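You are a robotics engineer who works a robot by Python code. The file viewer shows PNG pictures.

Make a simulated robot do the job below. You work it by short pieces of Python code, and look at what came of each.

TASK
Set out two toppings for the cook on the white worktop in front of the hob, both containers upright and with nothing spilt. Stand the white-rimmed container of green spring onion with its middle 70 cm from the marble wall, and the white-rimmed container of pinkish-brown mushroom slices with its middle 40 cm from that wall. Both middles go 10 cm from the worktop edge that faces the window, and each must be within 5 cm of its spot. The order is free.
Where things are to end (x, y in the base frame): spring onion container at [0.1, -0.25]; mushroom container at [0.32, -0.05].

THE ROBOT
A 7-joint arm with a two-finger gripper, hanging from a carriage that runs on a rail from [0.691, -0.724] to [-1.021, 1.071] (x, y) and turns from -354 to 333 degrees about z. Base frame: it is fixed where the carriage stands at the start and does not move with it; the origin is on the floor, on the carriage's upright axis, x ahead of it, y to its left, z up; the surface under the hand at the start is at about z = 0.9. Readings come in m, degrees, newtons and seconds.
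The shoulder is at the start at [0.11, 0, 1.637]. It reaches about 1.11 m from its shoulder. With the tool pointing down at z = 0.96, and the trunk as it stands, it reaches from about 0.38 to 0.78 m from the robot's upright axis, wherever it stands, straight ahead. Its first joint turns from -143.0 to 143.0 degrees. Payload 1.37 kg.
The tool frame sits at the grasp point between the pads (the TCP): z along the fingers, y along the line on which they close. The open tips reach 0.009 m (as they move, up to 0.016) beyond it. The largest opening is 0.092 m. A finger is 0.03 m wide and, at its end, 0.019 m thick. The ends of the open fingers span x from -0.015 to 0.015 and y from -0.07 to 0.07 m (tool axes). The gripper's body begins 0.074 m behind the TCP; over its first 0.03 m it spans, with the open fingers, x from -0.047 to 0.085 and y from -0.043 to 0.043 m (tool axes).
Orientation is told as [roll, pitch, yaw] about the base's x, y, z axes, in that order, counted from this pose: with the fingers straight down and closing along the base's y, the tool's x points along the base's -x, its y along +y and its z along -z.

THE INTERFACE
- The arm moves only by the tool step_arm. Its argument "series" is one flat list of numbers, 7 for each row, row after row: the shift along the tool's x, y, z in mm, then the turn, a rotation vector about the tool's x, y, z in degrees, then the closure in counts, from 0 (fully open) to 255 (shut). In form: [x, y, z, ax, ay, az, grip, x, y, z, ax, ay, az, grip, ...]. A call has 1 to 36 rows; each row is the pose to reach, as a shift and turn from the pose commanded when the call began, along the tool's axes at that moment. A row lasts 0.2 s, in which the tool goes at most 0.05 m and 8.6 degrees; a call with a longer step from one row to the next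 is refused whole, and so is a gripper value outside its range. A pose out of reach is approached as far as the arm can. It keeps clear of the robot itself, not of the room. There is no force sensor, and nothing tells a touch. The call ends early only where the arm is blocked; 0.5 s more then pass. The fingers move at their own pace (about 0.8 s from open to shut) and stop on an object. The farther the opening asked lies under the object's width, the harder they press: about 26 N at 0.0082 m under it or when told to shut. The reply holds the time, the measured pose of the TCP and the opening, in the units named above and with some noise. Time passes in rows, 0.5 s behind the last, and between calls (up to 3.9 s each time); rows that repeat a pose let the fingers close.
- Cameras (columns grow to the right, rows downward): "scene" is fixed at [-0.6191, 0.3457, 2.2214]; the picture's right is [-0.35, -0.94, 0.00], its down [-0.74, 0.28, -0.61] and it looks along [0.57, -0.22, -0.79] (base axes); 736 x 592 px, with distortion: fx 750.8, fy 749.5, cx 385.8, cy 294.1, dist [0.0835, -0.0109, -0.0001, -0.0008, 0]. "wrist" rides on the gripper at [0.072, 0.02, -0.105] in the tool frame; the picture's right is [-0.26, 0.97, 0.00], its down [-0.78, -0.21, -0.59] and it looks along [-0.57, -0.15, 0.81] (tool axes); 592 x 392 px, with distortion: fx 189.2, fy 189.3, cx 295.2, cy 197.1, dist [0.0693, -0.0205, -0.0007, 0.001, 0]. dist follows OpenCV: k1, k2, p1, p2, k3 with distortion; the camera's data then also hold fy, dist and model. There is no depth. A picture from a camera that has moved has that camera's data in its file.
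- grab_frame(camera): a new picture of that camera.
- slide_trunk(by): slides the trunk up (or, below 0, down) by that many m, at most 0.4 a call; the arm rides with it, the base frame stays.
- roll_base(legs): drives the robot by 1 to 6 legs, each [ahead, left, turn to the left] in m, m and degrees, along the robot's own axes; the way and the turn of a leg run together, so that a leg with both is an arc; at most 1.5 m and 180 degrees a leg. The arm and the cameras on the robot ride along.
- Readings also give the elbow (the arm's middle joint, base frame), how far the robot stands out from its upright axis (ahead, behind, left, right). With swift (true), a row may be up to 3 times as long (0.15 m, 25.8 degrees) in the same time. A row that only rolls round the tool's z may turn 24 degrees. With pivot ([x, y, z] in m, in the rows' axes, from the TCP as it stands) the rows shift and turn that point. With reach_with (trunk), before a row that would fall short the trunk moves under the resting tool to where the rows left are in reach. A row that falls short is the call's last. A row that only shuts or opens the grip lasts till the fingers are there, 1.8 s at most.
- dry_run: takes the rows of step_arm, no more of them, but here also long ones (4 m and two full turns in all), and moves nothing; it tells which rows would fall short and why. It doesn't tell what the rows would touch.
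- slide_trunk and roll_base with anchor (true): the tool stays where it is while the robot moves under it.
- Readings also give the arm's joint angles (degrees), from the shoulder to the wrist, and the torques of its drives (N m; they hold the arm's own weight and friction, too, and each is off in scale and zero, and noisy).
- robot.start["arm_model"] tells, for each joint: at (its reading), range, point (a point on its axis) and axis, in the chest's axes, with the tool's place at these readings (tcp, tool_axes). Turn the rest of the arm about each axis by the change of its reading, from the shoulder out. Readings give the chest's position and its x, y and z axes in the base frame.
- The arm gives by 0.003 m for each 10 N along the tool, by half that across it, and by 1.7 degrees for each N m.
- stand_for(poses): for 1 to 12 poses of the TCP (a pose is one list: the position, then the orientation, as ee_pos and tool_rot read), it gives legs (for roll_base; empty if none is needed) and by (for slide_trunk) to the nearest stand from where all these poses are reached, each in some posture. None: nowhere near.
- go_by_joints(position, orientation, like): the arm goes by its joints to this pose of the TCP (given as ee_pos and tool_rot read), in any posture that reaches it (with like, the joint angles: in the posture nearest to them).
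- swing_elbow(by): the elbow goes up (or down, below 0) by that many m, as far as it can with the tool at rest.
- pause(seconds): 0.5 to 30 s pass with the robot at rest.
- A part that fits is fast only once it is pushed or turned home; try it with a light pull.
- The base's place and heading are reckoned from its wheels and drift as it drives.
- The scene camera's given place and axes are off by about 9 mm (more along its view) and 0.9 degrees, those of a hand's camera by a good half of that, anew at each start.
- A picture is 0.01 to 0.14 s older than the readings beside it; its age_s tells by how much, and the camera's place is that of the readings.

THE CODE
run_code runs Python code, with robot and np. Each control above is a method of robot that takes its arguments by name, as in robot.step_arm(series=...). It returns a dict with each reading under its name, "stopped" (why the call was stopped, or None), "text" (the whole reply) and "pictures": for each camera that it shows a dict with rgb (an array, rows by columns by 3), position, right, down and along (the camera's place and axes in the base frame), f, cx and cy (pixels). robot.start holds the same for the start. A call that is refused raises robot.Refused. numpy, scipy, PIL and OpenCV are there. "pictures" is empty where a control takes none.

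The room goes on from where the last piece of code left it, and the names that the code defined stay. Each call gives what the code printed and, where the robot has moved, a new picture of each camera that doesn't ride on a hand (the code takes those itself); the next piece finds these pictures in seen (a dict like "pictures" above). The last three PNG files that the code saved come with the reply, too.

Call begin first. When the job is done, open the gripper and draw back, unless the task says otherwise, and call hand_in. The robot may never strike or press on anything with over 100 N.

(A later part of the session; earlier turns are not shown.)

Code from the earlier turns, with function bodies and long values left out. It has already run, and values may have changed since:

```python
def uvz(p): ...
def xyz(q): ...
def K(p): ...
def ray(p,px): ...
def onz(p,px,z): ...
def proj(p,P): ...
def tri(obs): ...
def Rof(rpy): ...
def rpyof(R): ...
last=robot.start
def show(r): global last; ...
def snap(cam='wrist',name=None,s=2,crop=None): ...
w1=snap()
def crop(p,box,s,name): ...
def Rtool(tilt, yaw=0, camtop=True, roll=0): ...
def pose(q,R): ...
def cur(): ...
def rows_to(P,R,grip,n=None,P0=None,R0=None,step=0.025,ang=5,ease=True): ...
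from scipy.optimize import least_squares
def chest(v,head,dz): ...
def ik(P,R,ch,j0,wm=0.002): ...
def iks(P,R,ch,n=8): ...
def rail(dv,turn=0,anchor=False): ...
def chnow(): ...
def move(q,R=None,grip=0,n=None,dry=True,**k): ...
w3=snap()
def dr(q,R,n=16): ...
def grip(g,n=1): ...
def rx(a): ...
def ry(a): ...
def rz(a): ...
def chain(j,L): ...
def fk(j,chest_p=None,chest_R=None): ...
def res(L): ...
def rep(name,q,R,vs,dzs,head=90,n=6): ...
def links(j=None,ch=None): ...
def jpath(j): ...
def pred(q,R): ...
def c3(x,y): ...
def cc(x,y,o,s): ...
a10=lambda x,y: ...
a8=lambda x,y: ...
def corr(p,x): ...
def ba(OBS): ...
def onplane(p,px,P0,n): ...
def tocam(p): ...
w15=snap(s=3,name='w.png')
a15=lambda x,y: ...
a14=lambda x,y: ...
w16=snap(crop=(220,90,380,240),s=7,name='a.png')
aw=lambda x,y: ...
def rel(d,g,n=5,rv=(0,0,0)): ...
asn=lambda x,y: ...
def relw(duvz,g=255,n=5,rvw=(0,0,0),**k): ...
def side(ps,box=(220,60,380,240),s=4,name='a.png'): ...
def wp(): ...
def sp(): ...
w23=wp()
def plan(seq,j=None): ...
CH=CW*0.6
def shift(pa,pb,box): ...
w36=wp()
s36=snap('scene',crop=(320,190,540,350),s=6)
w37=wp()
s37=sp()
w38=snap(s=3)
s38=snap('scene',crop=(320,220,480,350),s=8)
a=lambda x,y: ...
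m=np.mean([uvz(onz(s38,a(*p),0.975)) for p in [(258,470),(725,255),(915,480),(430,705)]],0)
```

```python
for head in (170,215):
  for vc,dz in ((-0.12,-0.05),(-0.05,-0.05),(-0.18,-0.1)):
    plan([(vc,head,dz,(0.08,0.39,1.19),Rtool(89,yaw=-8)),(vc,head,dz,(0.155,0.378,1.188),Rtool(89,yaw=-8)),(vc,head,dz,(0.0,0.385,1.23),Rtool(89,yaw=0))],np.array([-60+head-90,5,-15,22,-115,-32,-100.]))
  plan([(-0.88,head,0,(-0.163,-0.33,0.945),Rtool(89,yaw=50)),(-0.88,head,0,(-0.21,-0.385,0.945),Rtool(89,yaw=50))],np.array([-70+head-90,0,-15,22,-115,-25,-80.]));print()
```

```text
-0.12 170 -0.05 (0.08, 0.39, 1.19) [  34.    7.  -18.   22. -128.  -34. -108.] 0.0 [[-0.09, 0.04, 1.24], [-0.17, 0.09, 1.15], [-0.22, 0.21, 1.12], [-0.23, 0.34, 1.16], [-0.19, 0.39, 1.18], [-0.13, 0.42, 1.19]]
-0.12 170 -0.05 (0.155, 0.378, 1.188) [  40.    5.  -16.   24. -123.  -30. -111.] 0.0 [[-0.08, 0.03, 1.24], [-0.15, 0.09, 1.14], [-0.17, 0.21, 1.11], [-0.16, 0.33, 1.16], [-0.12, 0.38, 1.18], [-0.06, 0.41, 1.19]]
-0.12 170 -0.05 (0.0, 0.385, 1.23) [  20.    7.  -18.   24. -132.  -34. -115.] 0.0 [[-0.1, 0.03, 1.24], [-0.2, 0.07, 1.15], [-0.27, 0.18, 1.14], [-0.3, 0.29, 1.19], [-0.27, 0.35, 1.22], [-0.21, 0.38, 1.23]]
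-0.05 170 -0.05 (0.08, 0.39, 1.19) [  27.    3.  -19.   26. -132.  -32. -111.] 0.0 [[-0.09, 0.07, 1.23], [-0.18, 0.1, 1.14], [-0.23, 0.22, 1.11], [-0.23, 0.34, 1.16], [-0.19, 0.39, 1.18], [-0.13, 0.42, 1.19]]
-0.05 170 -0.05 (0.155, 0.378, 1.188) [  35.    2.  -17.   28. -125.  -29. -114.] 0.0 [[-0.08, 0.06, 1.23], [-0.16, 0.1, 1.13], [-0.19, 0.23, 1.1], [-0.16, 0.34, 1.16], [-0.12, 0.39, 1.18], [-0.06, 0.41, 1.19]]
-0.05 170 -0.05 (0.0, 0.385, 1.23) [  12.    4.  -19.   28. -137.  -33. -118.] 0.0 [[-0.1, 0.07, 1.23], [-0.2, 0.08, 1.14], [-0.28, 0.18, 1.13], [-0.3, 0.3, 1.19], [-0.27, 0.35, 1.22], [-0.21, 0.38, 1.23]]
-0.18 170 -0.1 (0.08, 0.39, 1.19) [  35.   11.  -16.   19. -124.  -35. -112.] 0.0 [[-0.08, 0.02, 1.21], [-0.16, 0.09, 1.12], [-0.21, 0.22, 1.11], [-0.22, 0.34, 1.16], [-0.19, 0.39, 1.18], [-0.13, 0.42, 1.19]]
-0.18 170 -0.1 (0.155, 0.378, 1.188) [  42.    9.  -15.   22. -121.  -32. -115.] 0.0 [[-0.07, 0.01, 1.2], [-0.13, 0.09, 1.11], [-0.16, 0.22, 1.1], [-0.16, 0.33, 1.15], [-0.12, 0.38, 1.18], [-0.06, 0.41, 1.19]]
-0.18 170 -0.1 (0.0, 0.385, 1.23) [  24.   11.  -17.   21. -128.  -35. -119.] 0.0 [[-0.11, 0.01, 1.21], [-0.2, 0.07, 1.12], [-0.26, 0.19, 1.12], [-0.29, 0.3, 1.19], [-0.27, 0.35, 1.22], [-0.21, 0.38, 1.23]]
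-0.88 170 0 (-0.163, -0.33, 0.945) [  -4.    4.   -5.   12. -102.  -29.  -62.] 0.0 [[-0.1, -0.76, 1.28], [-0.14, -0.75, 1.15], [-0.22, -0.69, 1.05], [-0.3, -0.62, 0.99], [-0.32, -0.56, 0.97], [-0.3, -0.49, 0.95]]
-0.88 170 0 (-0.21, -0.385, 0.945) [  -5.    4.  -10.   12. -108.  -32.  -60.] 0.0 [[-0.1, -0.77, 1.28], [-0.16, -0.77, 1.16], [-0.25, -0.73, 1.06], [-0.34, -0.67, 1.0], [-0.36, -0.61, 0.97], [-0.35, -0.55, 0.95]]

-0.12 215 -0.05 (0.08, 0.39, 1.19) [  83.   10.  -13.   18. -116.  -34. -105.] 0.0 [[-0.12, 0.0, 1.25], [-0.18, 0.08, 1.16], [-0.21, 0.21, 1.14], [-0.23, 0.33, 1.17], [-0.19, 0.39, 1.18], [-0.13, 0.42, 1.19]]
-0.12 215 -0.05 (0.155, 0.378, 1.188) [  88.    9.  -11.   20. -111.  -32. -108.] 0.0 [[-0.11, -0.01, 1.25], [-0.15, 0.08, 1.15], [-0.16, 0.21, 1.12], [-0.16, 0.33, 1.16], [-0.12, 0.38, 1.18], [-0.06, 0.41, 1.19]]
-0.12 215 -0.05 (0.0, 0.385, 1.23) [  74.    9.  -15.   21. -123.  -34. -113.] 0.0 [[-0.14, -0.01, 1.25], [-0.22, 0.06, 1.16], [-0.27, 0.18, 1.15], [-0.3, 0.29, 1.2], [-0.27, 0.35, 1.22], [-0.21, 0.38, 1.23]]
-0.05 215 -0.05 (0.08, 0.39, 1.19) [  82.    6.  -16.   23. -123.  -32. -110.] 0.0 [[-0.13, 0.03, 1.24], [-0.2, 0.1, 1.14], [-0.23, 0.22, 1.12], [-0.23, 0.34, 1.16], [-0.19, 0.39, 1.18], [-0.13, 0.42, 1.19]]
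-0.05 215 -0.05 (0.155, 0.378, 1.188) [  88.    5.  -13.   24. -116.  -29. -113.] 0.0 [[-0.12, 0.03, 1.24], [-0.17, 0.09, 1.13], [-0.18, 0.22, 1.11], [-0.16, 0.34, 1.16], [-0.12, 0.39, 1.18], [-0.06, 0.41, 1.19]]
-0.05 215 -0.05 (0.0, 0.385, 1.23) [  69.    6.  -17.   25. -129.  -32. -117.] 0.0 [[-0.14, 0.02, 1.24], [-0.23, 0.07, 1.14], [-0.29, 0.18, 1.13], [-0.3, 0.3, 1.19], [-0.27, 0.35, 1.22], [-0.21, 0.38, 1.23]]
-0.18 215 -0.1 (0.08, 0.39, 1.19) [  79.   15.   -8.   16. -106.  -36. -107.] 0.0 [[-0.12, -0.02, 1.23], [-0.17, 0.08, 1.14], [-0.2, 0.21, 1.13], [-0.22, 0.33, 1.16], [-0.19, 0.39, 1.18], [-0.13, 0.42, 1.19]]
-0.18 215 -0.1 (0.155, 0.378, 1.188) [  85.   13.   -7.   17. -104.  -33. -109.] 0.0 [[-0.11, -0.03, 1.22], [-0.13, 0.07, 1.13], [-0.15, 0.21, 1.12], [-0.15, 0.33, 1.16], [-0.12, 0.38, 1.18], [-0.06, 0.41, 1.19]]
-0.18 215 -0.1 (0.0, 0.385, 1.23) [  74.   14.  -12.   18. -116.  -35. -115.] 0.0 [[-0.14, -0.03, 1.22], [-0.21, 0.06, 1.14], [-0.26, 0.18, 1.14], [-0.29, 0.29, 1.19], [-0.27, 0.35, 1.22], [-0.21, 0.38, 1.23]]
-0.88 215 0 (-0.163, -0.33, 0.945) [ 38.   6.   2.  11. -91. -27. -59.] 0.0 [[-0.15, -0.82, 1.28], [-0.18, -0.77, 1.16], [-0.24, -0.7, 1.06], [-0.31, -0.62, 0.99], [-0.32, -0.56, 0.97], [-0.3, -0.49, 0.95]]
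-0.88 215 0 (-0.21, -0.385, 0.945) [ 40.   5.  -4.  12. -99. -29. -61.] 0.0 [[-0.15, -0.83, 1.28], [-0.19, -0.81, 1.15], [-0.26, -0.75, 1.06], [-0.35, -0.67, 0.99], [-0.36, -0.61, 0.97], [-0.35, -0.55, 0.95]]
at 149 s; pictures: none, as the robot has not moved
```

```python
q=(0.0,-0.36,1.24);R=Rtool(88,yaw=20);pred(q,R)
r=move(q,R,grip=0,n=14);print(links())
plan([(-0.89,h,0,q,R) for h in (110,135,160,180)])
```

```text
pred [ -73.    7.  -18.   21. -127.  -34. -108.] 0.0002 [[0.08, -0.81, 1.55], [0.06, -0.79, 1.42], [0.02, -0.76, 1.29], [-0.08, -0.74, 1.2], [-0.18, -0.66, 1.18], [-0.25, -0.55, 1.22], [-0.24, -0.49, 1.24], [-0.2, -0.43, 1.25], [0.0, -0.36, 1.24]]
stopped None t 152.7 uvz [ 0.001  -0.3618  1.2408] rot [1.1, 87.9, -115.1] grip 0.0919
 joints [-78.5, 7.5, -13.3, 21.9, -119.7, -35.2, -110.4] elbow [-0.1683 -0.6515  1.1716] base [0.6161, -0.6474, 89.9] trunk [-0.467, 0.114]
[[0.08, -0.81, 1.55], [0.06, -0.79, 1.42], [0.02, -0.76, 1.29], [-0.07, -0.74, 1.19], [-0.17, -0.65, 1.17], [-0.24, -0.55, 1.21], [-0.24, -0.49, 1.23], [-0.2, -0.44, 1.24], [0.0, -0.36, 1.24]]
-0.89 110 0 (0.0, -0.36, 1.24) [ -54.    5.  -18.   24. -128.  -33. -110.] 0.0 [[-0.0, -0.75, 1.29], [-0.1, -0.74, 1.19], [-0.2, -0.66, 1.17], [-0.25, -0.55, 1.22], [-0.24, -0.48, 1.24], [-0.2, -0.43, 1.25]]
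-0.89 135 0 (0.0, -0.36, 1.24) [ -28.    4.  -18.   26. -126.  -30. -113.] 0.0 [[-0.04, -0.76, 1.28], [-0.13, -0.75, 1.18], [-0.22, -0.66, 1.16], [-0.26, -0.54, 1.21], [-0.25, -0.48, 1.24], [-0.2, -0.43, 1.25]]
-0.89 160 0 (0.0, -0.36, 1.24) [   1.    3.  -17.   28. -122.  -28. -116.] 0.0 [[-0.08, -0.77, 1.28], [-0.16, -0.76, 1.18], [-0.24, -0.66, 1.16], [-0.27, -0.54, 1.21], [-0.25, -0.48, 1.24], [-0.2, -0.43, 1.25]]
-0.89 180 0 (0.0, -0.36, 1.24) [  27.    3.  -16.   27. -118.  -27. -117.] 0.0 [[-0.11, -0.79, 1.28], [-0.19, -0.77, 1.18], [-0.25, -0.65, 1.16], [-0.27, -0.54, 1.21], [-0.25, -0.48, 1.24], [-0.2, -0.43, 1.25]]
at 153 s; pictures: scene
```

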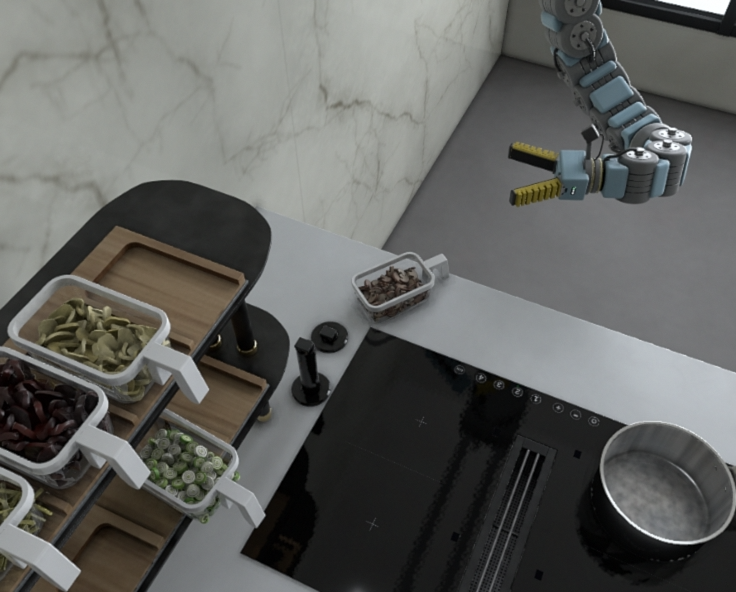

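```python
rail(0,88,anchor=True);print(links());print(last['stands out'])
```

```text
stopped None t 165.6 uvz [-0.0042 -0.3625  1.2413] rot [-4.4, 88.1, -120.3] grip 0.0919
 joints [7.1, 2.3, 6.1, 28.4, -85.9, -36.9, -121.0] elbow [-0.1665 -0.6289  1.1299] base [0.6133, -0.6444, 178.6] trunk [-0.467, 0.114]
[[-0.08, -0.82, 1.55], [-0.08, -0.81, 1.41], [-0.09, -0.79, 1.28], [-0.09, -0.74, 1.15], [-0.16, -0.63, 1.13], [-0.24, -0.55, 1.19], [-0.24, -0.49, 1.22], [-0.2, -0.44, 1.24], [-0.0, -0.36, 1.24]]
[0.534, 0.14, 0.105, 0.406]
at 166 s; pictures: scene
```

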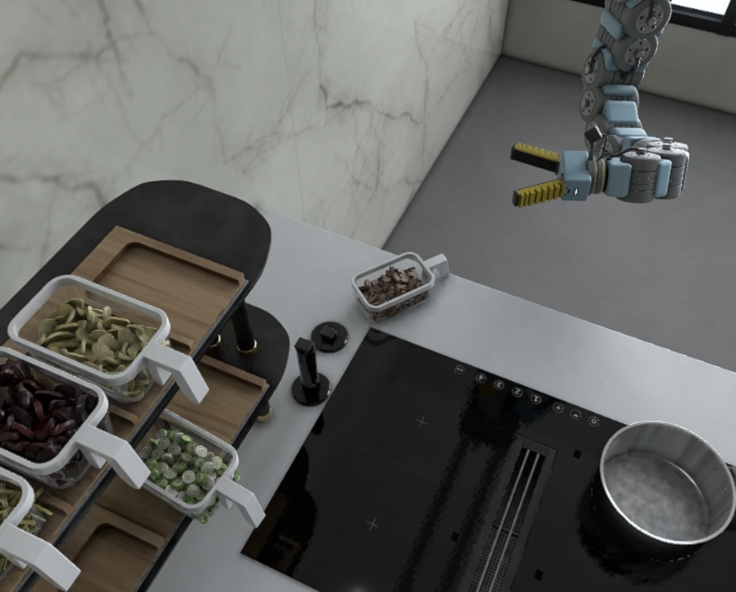

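```python
r=robot.swing_elbow(by=0.04);show(r);print(links())
```

```text
stopped None t 167.5 uvz [-0.004  -0.3628  1.2413] rot [-3.1, 88.0, -119.0] grip 0.0919
 joints [26.5, 2.9, -18.3, 27.3, -122.4, -25.9, -114.6] elbow [-0.2633 -0.6608  1.1666] base [0.6133, -0.6444, 178.6] trunk [-0.467, 0.114]
[[-0.08, -0.82, 1.55], [-0.08, -0.81, 1.41], [-0.11, -0.79, 1.28], [-0.19, -0.77, 1.18], [-0.26, -0.66, 1.16], [-0.27, -0.54, 1.21], [-0.25, -0.48, 1.23], [-0.2, -0.44, 1.24], [-0.0, -0.36, 1.24]]
at 168 s; pictures: scene
```

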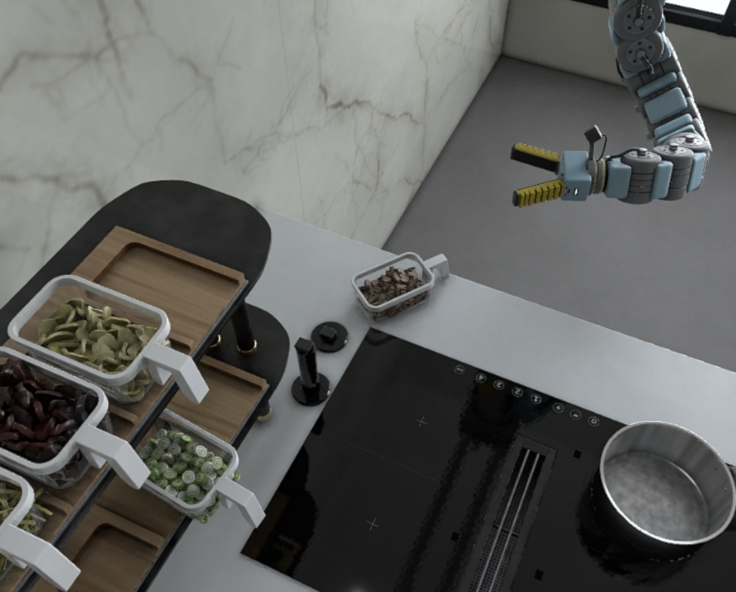

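```python
print('pot handle root',uvz(tri([(corr(w1,CH),(82.5,89)),(corr(w3,CH),(301,90))])[0]))
show(robot.slide_trunk(by=0.04))
rail(0.76);print(links())
q=(0.05,0.34,1.21);R=Rtool(88,yaw=10);pred(q,R)
r=move(q,R,grip=0,n=10);print(links())
w40=snap(s=3)
```

```text
pot handle root [-0.5113 -0.0886  0.9786]
stopped None t 168.6 uvz [-0.0042 -0.3622  1.2795] rot [-3.5, 87.9, -119.3] grip 0.0919
 joints [27.1, 2.8, -19.0, 27.2, -123.5, -25.6, -114.1] elbow [-0.2647 -0.6607  1.209 ] base [0.6133, -0.6444, 178.6] trunk [-0.507, 0.074]
stopped None t 172.7 uvz [-0.0087  0.396   1.2807] rot [-4.0, 88.1, -119.2] grip 0.0919
 joints [27.0, 2.8, -19.0, 27.2, -123.5, -25.6, -114.1] elbow [-0.2636  0.0939  1.2058] base [0.0941, -0.0985, 178.9] trunk [-0.507, 0.074]
[[-0.08, -0.06, 1.59], [-0.08, -0.05, 1.45], [-0.11, -0.04, 1.32], [-0.2, -0.02, 1.22], [-0.27, 0.09, 1.2], [-0.28, 0.21, 1.25], [-0.26, 0.27, 1.27], [-0.21, 0.32, 1.28], [-0.01, 0.39, 1.27]]
pred [  33.    1.  -16.   26. -121.  -28. -104.] 0.0001 [[-0.08, -0.06, 1.59], [-0.08, -0.06, 1.45], [-0.1, -0.05, 1.32], [-0.18, -0.03, 1.21], [-0.23, 0.08, 1.17], [-0.24, 0.2, 1.2], [-0.21, 0.26, 1.21], [-0.16, 0.3, 1.22], [0.05, 0.34, 1.21]]
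stopped None t 175.1 uvz [0.0489 0.3396 1.2121] rot [0.6, 88.3, -125.5] grip 0.0919
 joints [31.0, 0.7, -14.9, 26.1, -118.3, -29.1, -104.9] elbow [-0.2263  0.0731  1.1646] base [0.0939, -0.0982, 178.9] trunk [-0.507, 0.074]
[[-0.08, -0.06, 1.59], [-0.08, -0.06, 1.45], [-0.1, -0.05, 1.32], [-0.17, -0.04, 1.2], [-0.22, 0.07, 1.16], [-0.24, 0.2, 1.19], [-0.21, 0.26, 1.21], [-0.16, 0.3, 1.21], [0.05, 0.34, 1.21]]
at 175 s; pictures: scene, w.png
```

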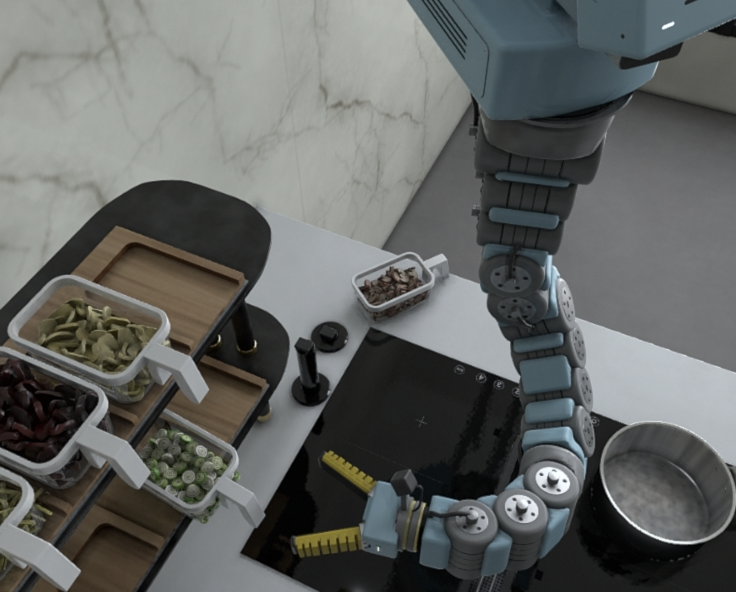

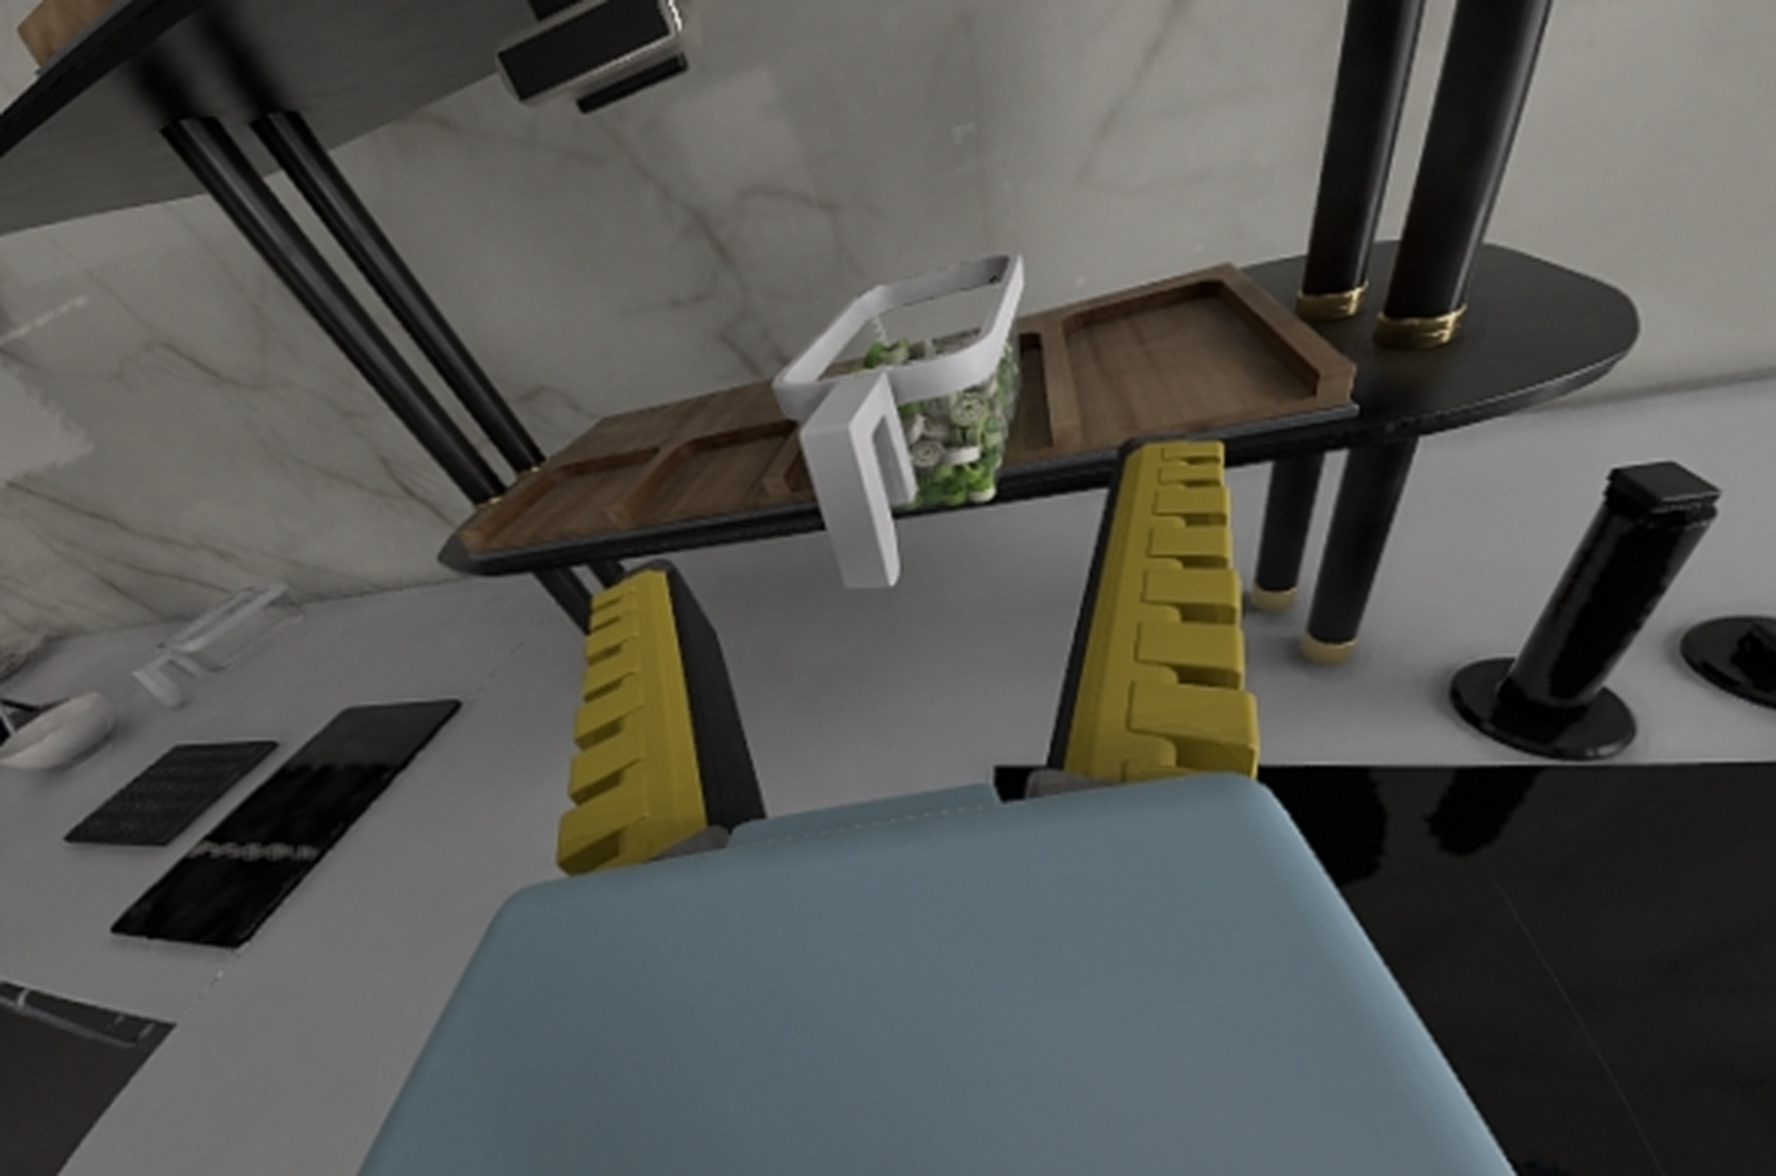

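```python
q=(0.085,0.386,1.19);R=Rtool(88,yaw=-8);pred(q,R)
r=move(q,R,grip=130,n=10);print(links())
w41=snap(crop=(230,80,370,230),s=7,name='a.png');s41=snap('scene',crop=(180,440,340,570),s=7,name='b.png')
crop(w40,(250,100,320,210),9,'c.png')
```

```text
pred [  50.    7.  -17.   17. -120.  -35.  -93.] 0.0002 [[-0.08, -0.06, 1.59], [-0.08, -0.03, 1.45], [-0.09, 0.02, 1.33], [-0.16, 0.08, 1.23], [-0.21, 0.2, 1.19], [-0.22, 0.33, 1.19], [-0.19, 0.39, 1.2], [-0.13, 0.42, 1.2], [0.09, 0.39, 1.19]]
stopped None t 177.5 uvz [0.0875 0.3863 1.1862] rot [-1.0, 87.9, -145.7] grip 0.0462
 joints [41.4, 7.2, -10.6, 18.1, -109.2, -36.3, -94.7] elbow [-0.1919  0.1982  1.178 ] base [0.0939, -0.0982, 178.9] trunk [-0.507, 0.074]
[[-0.08, -0.06, 1.59], [-0.08, -0.03, 1.46], [-0.1, 0.02, 1.33], [-0.15, 0.08, 1.22], [-0.19, 0.2, 1.17], [-0.21, 0.32, 1.18], [-0.18, 0.38, 1.19], [-0.12, 0.41, 1.19], [0.09, 0.38, 1.18]]
at 178 s; pictures: scene, a.png, b.png, c.png
```

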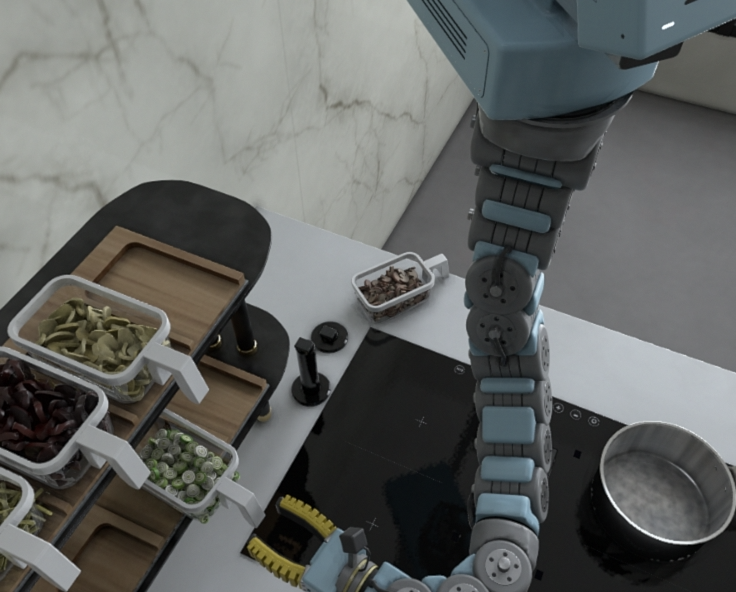

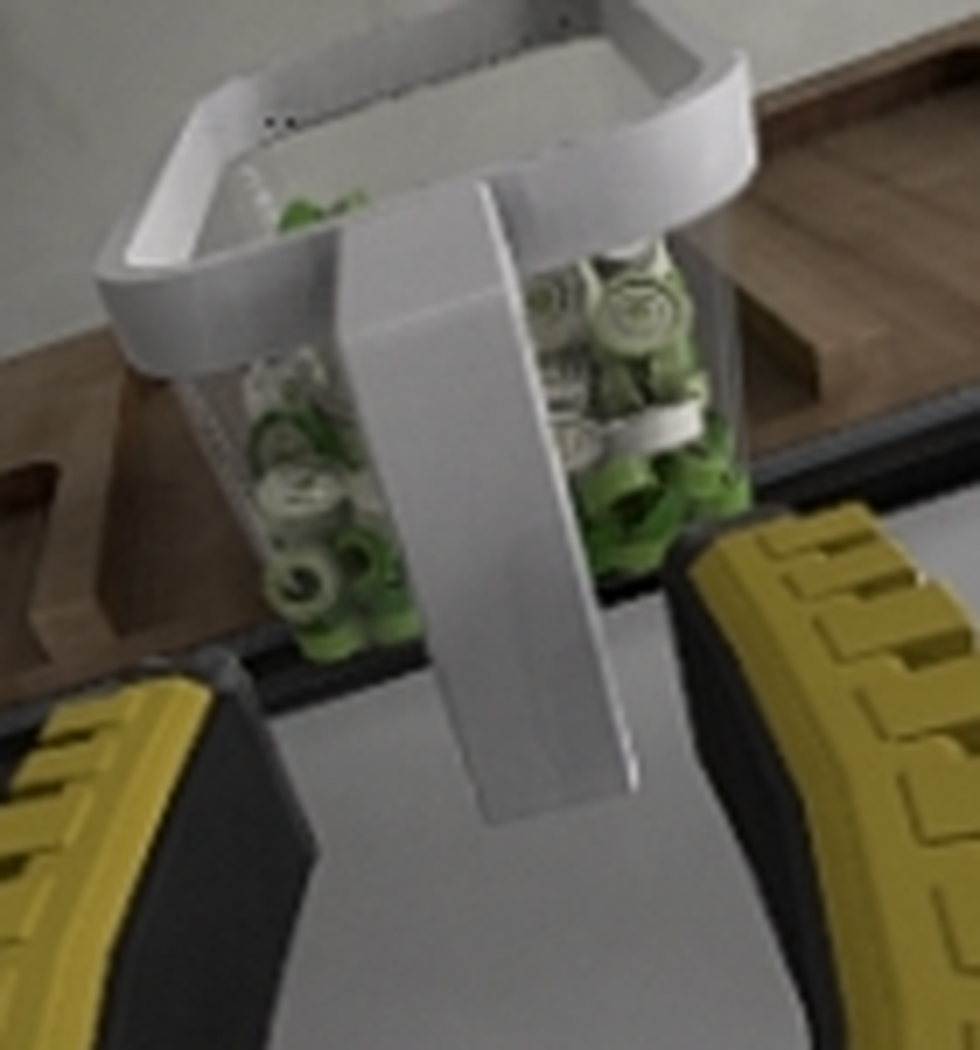

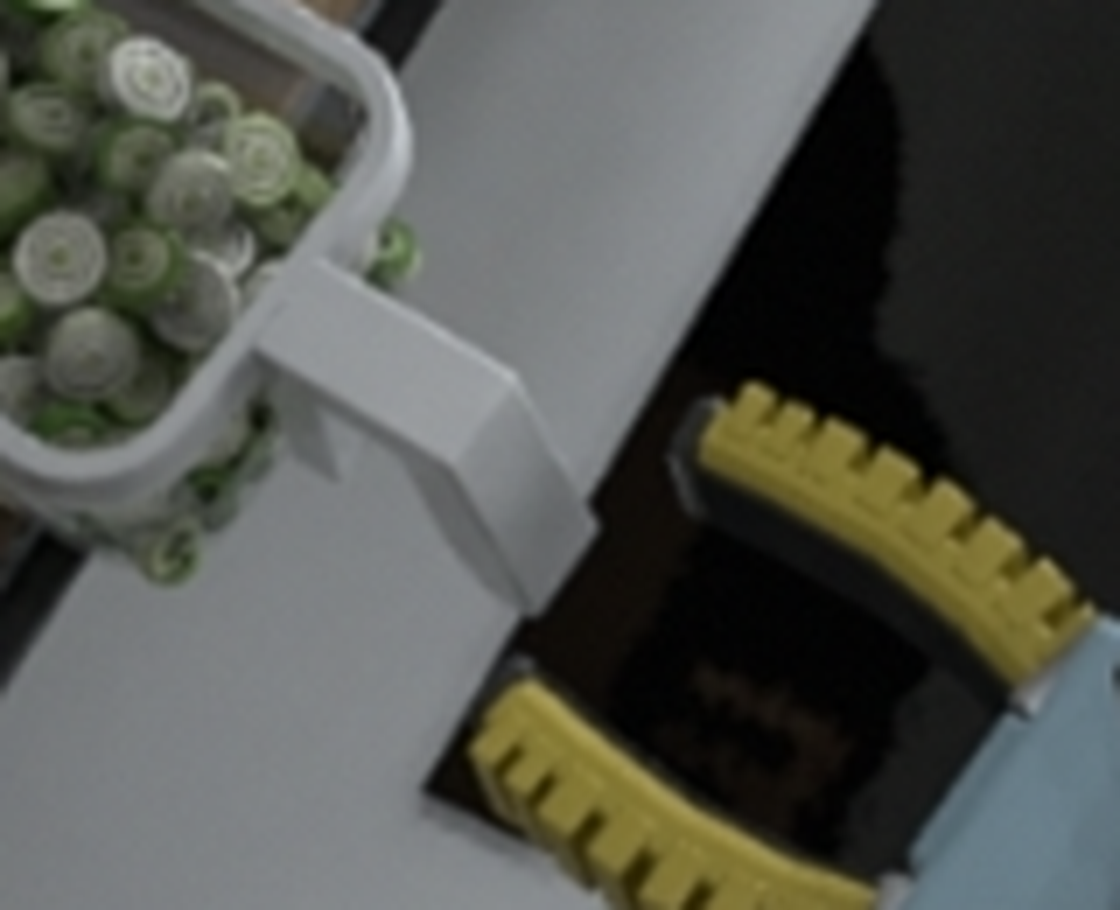

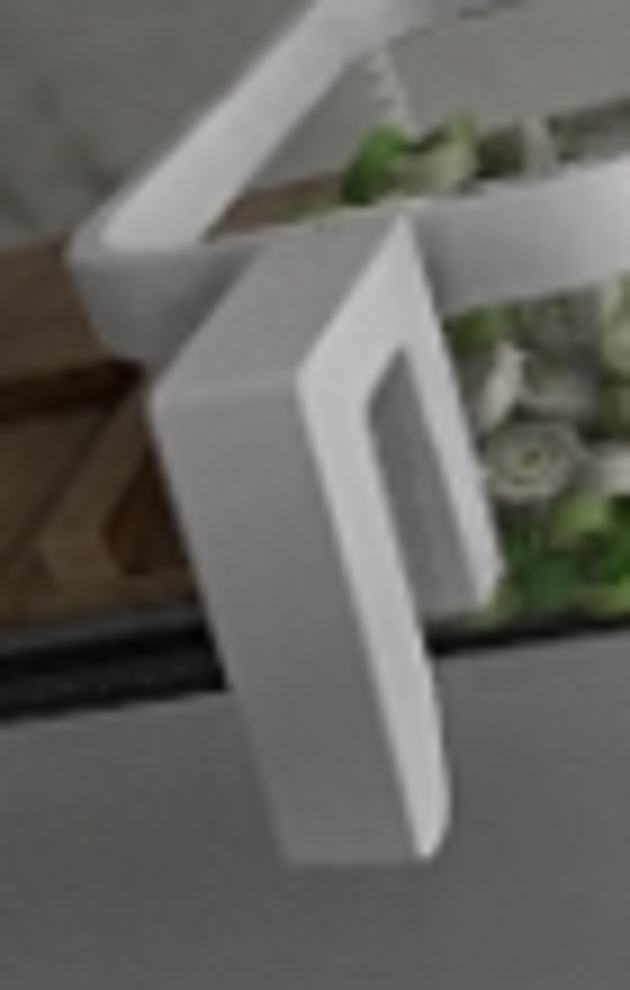

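```python
HM=dict(A=(0,-0.0103,0),B=(0,0.0103,0),C=(0.0465,-0.0103,0),C2=(0.0465,0.0103,0),D=(-0.0114,-0.0103,-0.0635),E=(-0.0114,0.0103,-0.0635))
def fith(obs,x0):
    def f(x):
        out=[]
        for p,d in obs:
            c=corr(p,CH)
            for k,px in d.items(): out+=list(proj(c,xyz(rz(x[3])@np.array(HM[k])+x[:3]))[0]-px)
        return np.array(out)
    s=least_squares(f,x0,x_scale=0.001);print('fit',s.x[:3],np.degrees(s.x[3]),'rms',np.sqrt(np.mean(s.fun**2)));return s.x
def toolpose(p):
    Rc=np.array([p['right'],p['down'],p['along']]).T;R=Rc@RCT.T;return p['position']-R@PCT,R
P0,R0=cur();RCT=R0.T@np.array([w41['right'],w41['down'],w41['along']]).T;PCT=R0.T@(w41['position']-P0)
def relh(x,p):
    P,R=toolpose(p);return rz(x[3]).T@(uvz(P)-x[:3])
a23=lambda x,y:cc(x,y,(240,110),7)
o23=(w23,dict(A=a23(447,338),B=a23(218,400),C=a23(427,122),C2=a23(246,175)))
x=fith([o23],[0.18,0.24,1.49,0]);print('mushroom grasp TCP in handle frame',relh(x,w23))
o16=(w16,dict(A=aw(585,313),B=aw(425,365),C=aw(568,145),C2=aw(425,188),D=aw(700,748),E=aw(562,778)))
o15=(w15,dict(A=a15(350,587),B=a15(200,612),C=a15(441,400),C2=a15(308,428),D=a15(500,1018),E=a15(370,1030)))
x=fith([o15,o16,o23],[0.18,0.24,1.49,0]);print('mushroom grasp TCP in handle frame',relh(x,w23))
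x=fith([o16],[0.18,0.24,1.49,0]);print('mushroom grasp TCP in handle frame',relh(x,w23))
a41=lambda x,y:cc(x,y,(230,80),7);a40=lambda x,y:cc(x,y,(250,100),9)
o41=(w41,dict(A=a41(508,287),B=a41(338,338),C=a41(483,182),C2=a41(342,228),D=a41(636,788),E=a41(486,826)))
o40=(w40,dict(A=a40(302,385),B=a40(152,405),C=a40(405,212),D=a40(425,862),E=a40(287,862)))
x=fith([o41],[0.13,0.38,1.21,0]);print('now',relh(x,w41))
x=fith([o40,o41],[0.13,0.38,1.21,0]);print('now',relh(x,w41))
```

```text
fit [0.1866 0.2416 1.4879] 0.1703960911750411 rms 0.2970897127547433
mushroom grasp TCP in handle frame [ 0.009   0.0004 -0.0268]
fit [0.1816 0.2409 1.4897] 0.3778057685699103 rms 0.646613947938392
mushroom grasp TCP in handle frame [ 0.014   0.0011 -0.0287]
fit [0.1821 0.2408 1.4893] 0.3239807188082994 rms 0.44080927918910773
mushroom grasp TCP in handle frame [ 0.0135  0.0012 -0.0282]
fit [0.129  0.377  1.2169] -5.701806226166982 rms 0.2562519539251244
now [-0.0423  0.0051 -0.0307]
fit [0.1292 0.377  1.2167] -5.590768446515552 rms 0.4444534327158905
now [-0.0425  0.0052 -0.0305]
at 178 s; pictures: none, as the robot has not moved
```

```python
XO=x.copy()
def hpos(h): return rz(XO[3])@np.array(h)+XO[:3]
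RO=Rtool(88,yaw=np.degrees(XO[3]))
r=move(hpos((-0.03,0.0005,-0.029)),RO,grip=130,n=5)
r=move(hpos((0.0125,0.0005,-0.029)),RO,grip=130,n=9)
print(relh(XO,wp()))
grip(160,2)
w42=wp();s42=sp()
side([w23,w42],(240,110,360,240),7);crop(s42,(180,440,320,560),7,'b.png')
```

```text
stopped None t 179.0 uvz [0.0992 0.3798 1.1868] rot [-1.1, 87.7, -143.1] grip 0.0462
 joints [43.2, 6.0, -11.7, 19.4, -111.5, -34.3, -96.2] elbow [-0.1885  0.1809  1.1754] base [0.0939, -0.0982, 178.9] trunk [-0.507, 0.074]
stopped None t 181.3 uvz [0.1411 0.3757 1.1889] rot [9.4, 87.9, -132.5] grip 0.0462
 joints [46.3, 5.4, -10.2, 20.4, -108.8, -32.6, -98.4] elbow [-0.1623  0.1813  1.1658] base [0.0939, -0.0982, 178.9] trunk [-0.507, 0.074]
[ 0.0127  0.0008 -0.028 ]
stopped None t 182.2 uvz [0.141  0.3759 1.189 ] rot [3.1, 88.3, -138.9] grip 0.0351
 joints [46.1, 5.4, -10.0, 20.3, -108.9, -32.7, -97.9] elbow [-0.1595  0.1785  1.1644] base [0.0939, -0.0982, 178.9] trunk [-0.507, 0.074]
at 182 s; pictures: scene, a.png, b.png
```

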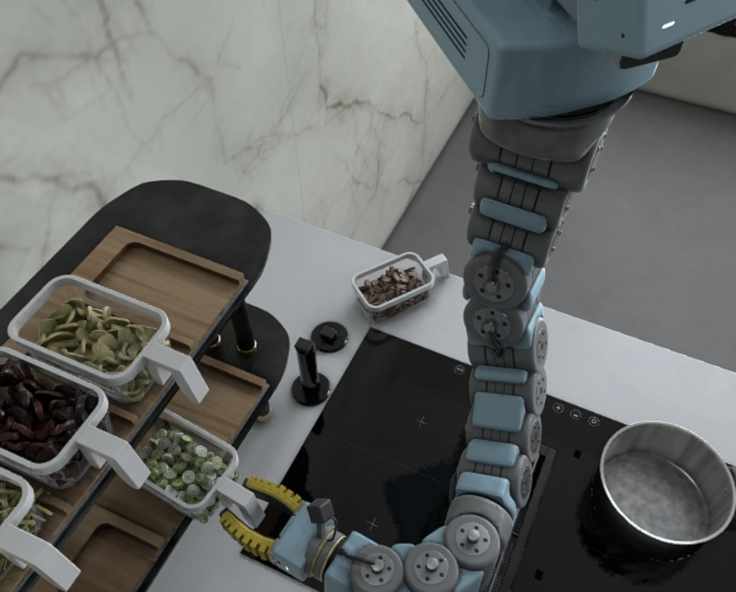

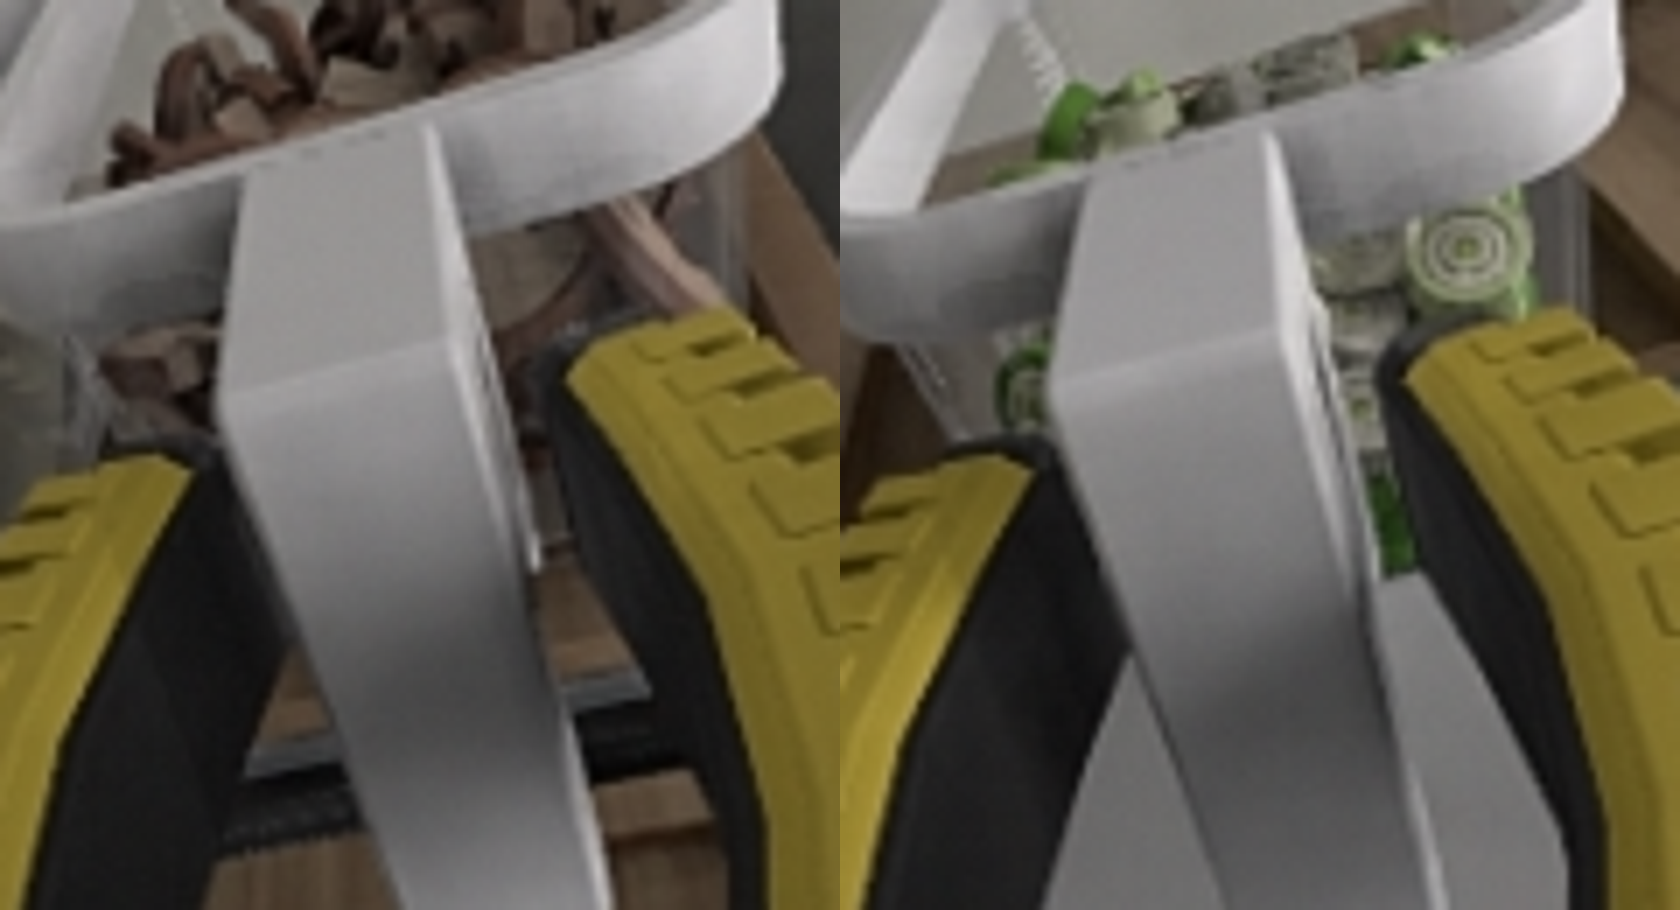

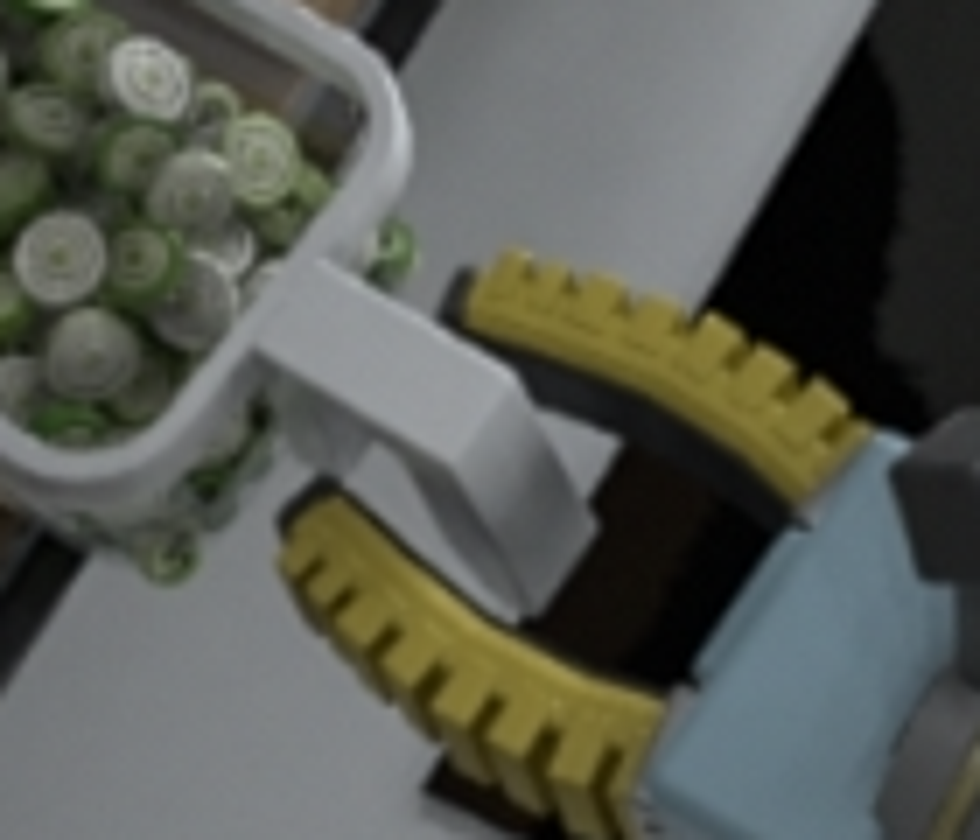

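```python
rows=[]
for g,b in [(175,0),(190,0),(200,0.5),(200,1.5),(209,2.5),(209,3.5),(209,4)]: rows+=[0,0,b,0,0,0,g]
r=robot.step_arm(series=rows);show(r);w43=wp();s43=sp()
rows=[]
for g,b in [(218,1),(218,2),(218,3)]: rows+=[0,0,b,0,0,0,g]
r=robot.step_arm(series=rows);show(r);w44=wp();s44=sp()
side([w43,w44],(240,110,360,240),7);side([s42,s43,s44],(170,440,290,560),5,'b.png')
```

```text
stopped None t 183.9 uvz [0.1426 0.3758 1.1891] rot [4.0, 88.3, -138.2] grip 0.0176
 joints [46.3, 5.4, -9.9, 20.3, -108.7, -32.6, -97.9] elbow [-0.1605  0.1799  1.164 ] base [0.0939, -0.0982, 178.9] trunk [-0.507, 0.074]
stopped None t 184.9 uvz [0.1464 0.3749 1.1903] rot [3.1, 88.2, -138.8] grip 0.015
 joints [46.6, 5.4, -9.8, 20.4, -108.4, -32.5, -98.2] elbow [-0.1572  0.1802  1.1649] base [0.0939, -0.0982, 178.9] trunk [-0.507, 0.074]
at 185 s; pictures: scene, a.png, b.png
```

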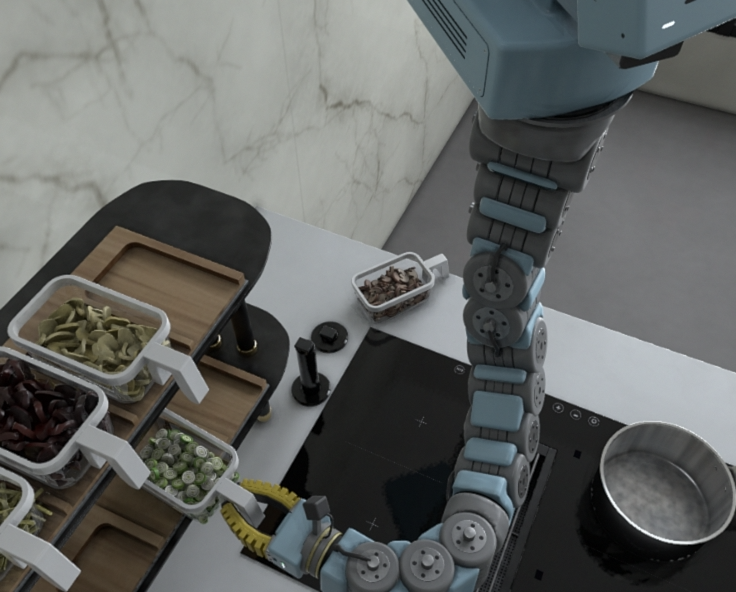

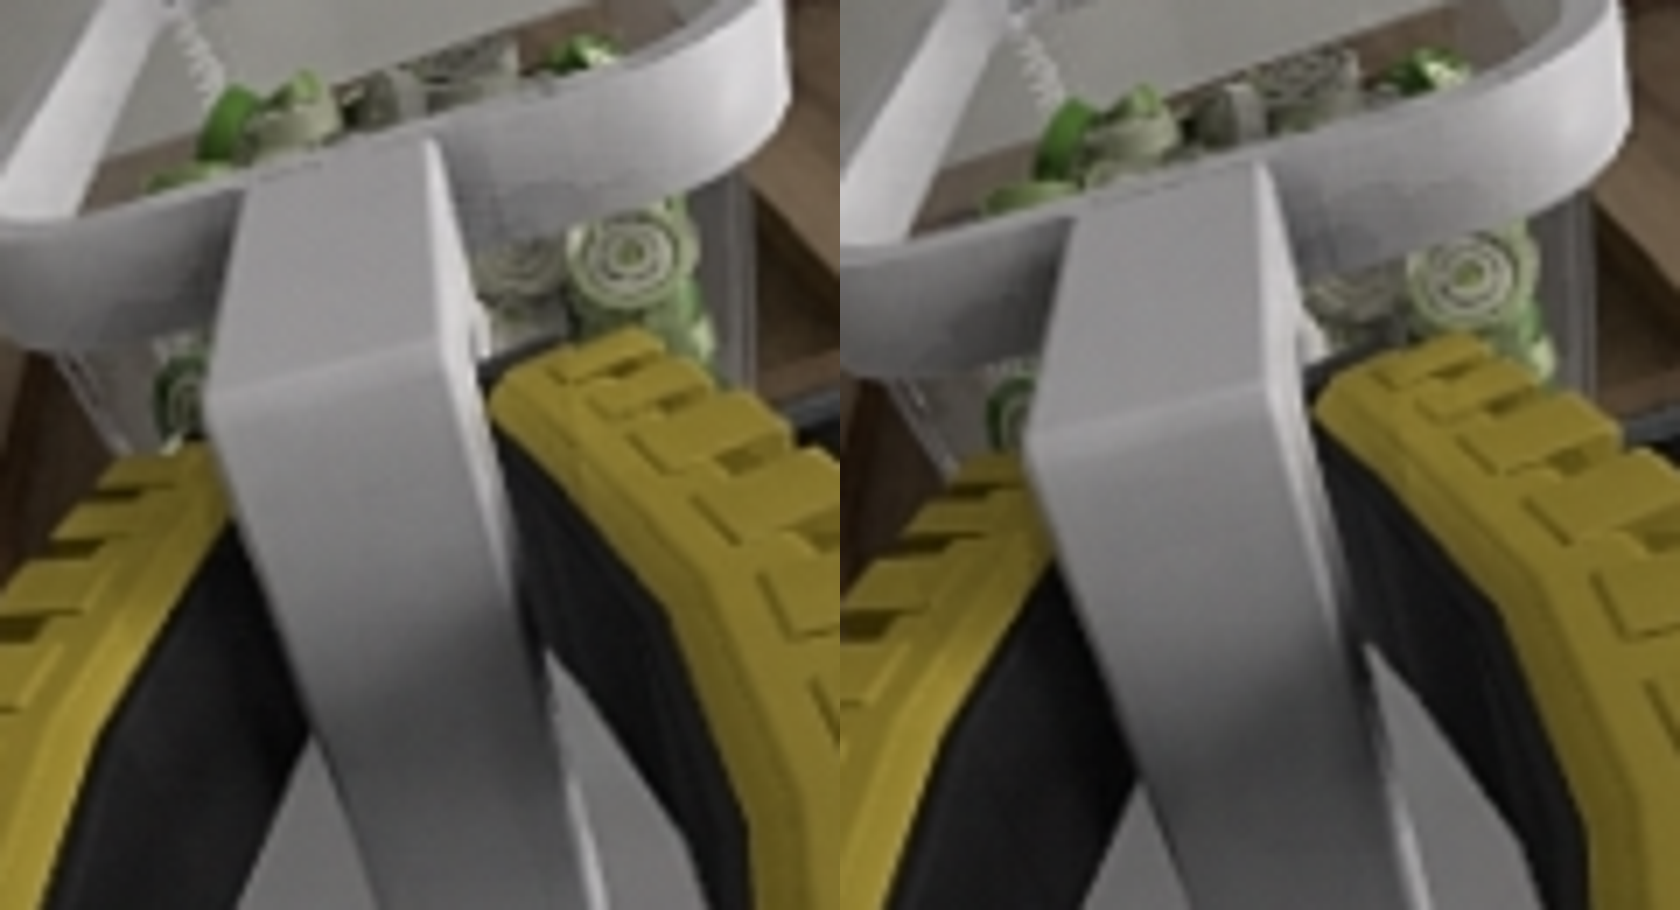

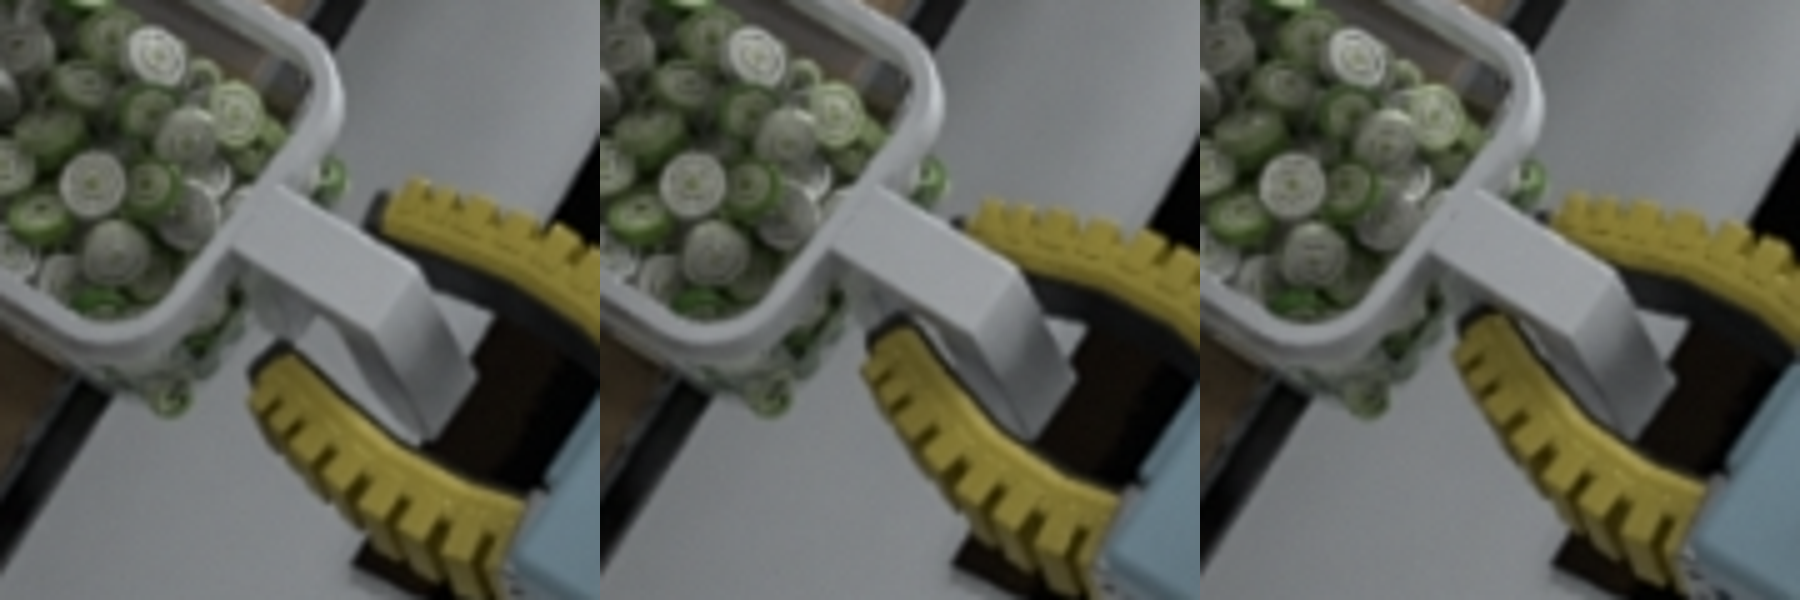

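```python
rows=[]
for g,b in [(218,1),(227,2),(227,2.5),(236,3),(236,3),(245,3),(245,3),(255,3)]: rows+=[0,0,b,0,0,0,g]
r=robot.step_arm(series=rows);show(r);w45=wp();s45=sp()
relw((0,0,0.010),n=8);w46=wp();s46=sp();print(last['joint torques'])
relw((0,0,0.010),n=6);w47=wp();s47=sp();print(last['joint torques'])
side([w45,w46,w47],(220,40,380,240));side([s45,s46,s47],(120,400,290,560),3,'b.png')
```

```text
stopped None t 187.6 uvz [0.1505 0.3751 1.1886] rot [4.4, 88.2, -137.4] grip 0.0074
 joints [46.8, 5.3, -9.8, 20.5, -108.1, -32.2, -98.5] elbow [-0.1589  0.1796  1.165 ] base [0.0939, -0.0982, 178.9] trunk [-0.507, 0.074]
stopped None t 189.3 uvz [0.1518 0.3746 1.1974] rot [3.8, 87.7, -137.9] grip 0.0066
 joints [46.7, 5.3, -9.8, 21.1, -108.2, -32.1, -100.4] elbow [-0.1558  0.1806  1.1672] base [0.0939, -0.0982, 178.9] trunk [-0.507, 0.074]
[-1.34, 17.31, 1.04, 4.99, -3.31, 0.64, -0.21]
stopped None t 190.6 uvz [0.1507 0.3736 1.2077] rot [5.0, 88.3, -136.8] grip 0.0066
 joints [46.1, 5.3, -9.7, 21.4, -108.6, -32.0, -102.0] elbow [-0.1543  0.1841  1.1717] base [0.0939, -0.0982, 178.9] trunk [-0.507, 0.074]
[-0.64, 19.88, 1.29, 5.91, -3.55, 0.81, -0.17]
at 191 s; pictures: scene, a.png, b.png
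```

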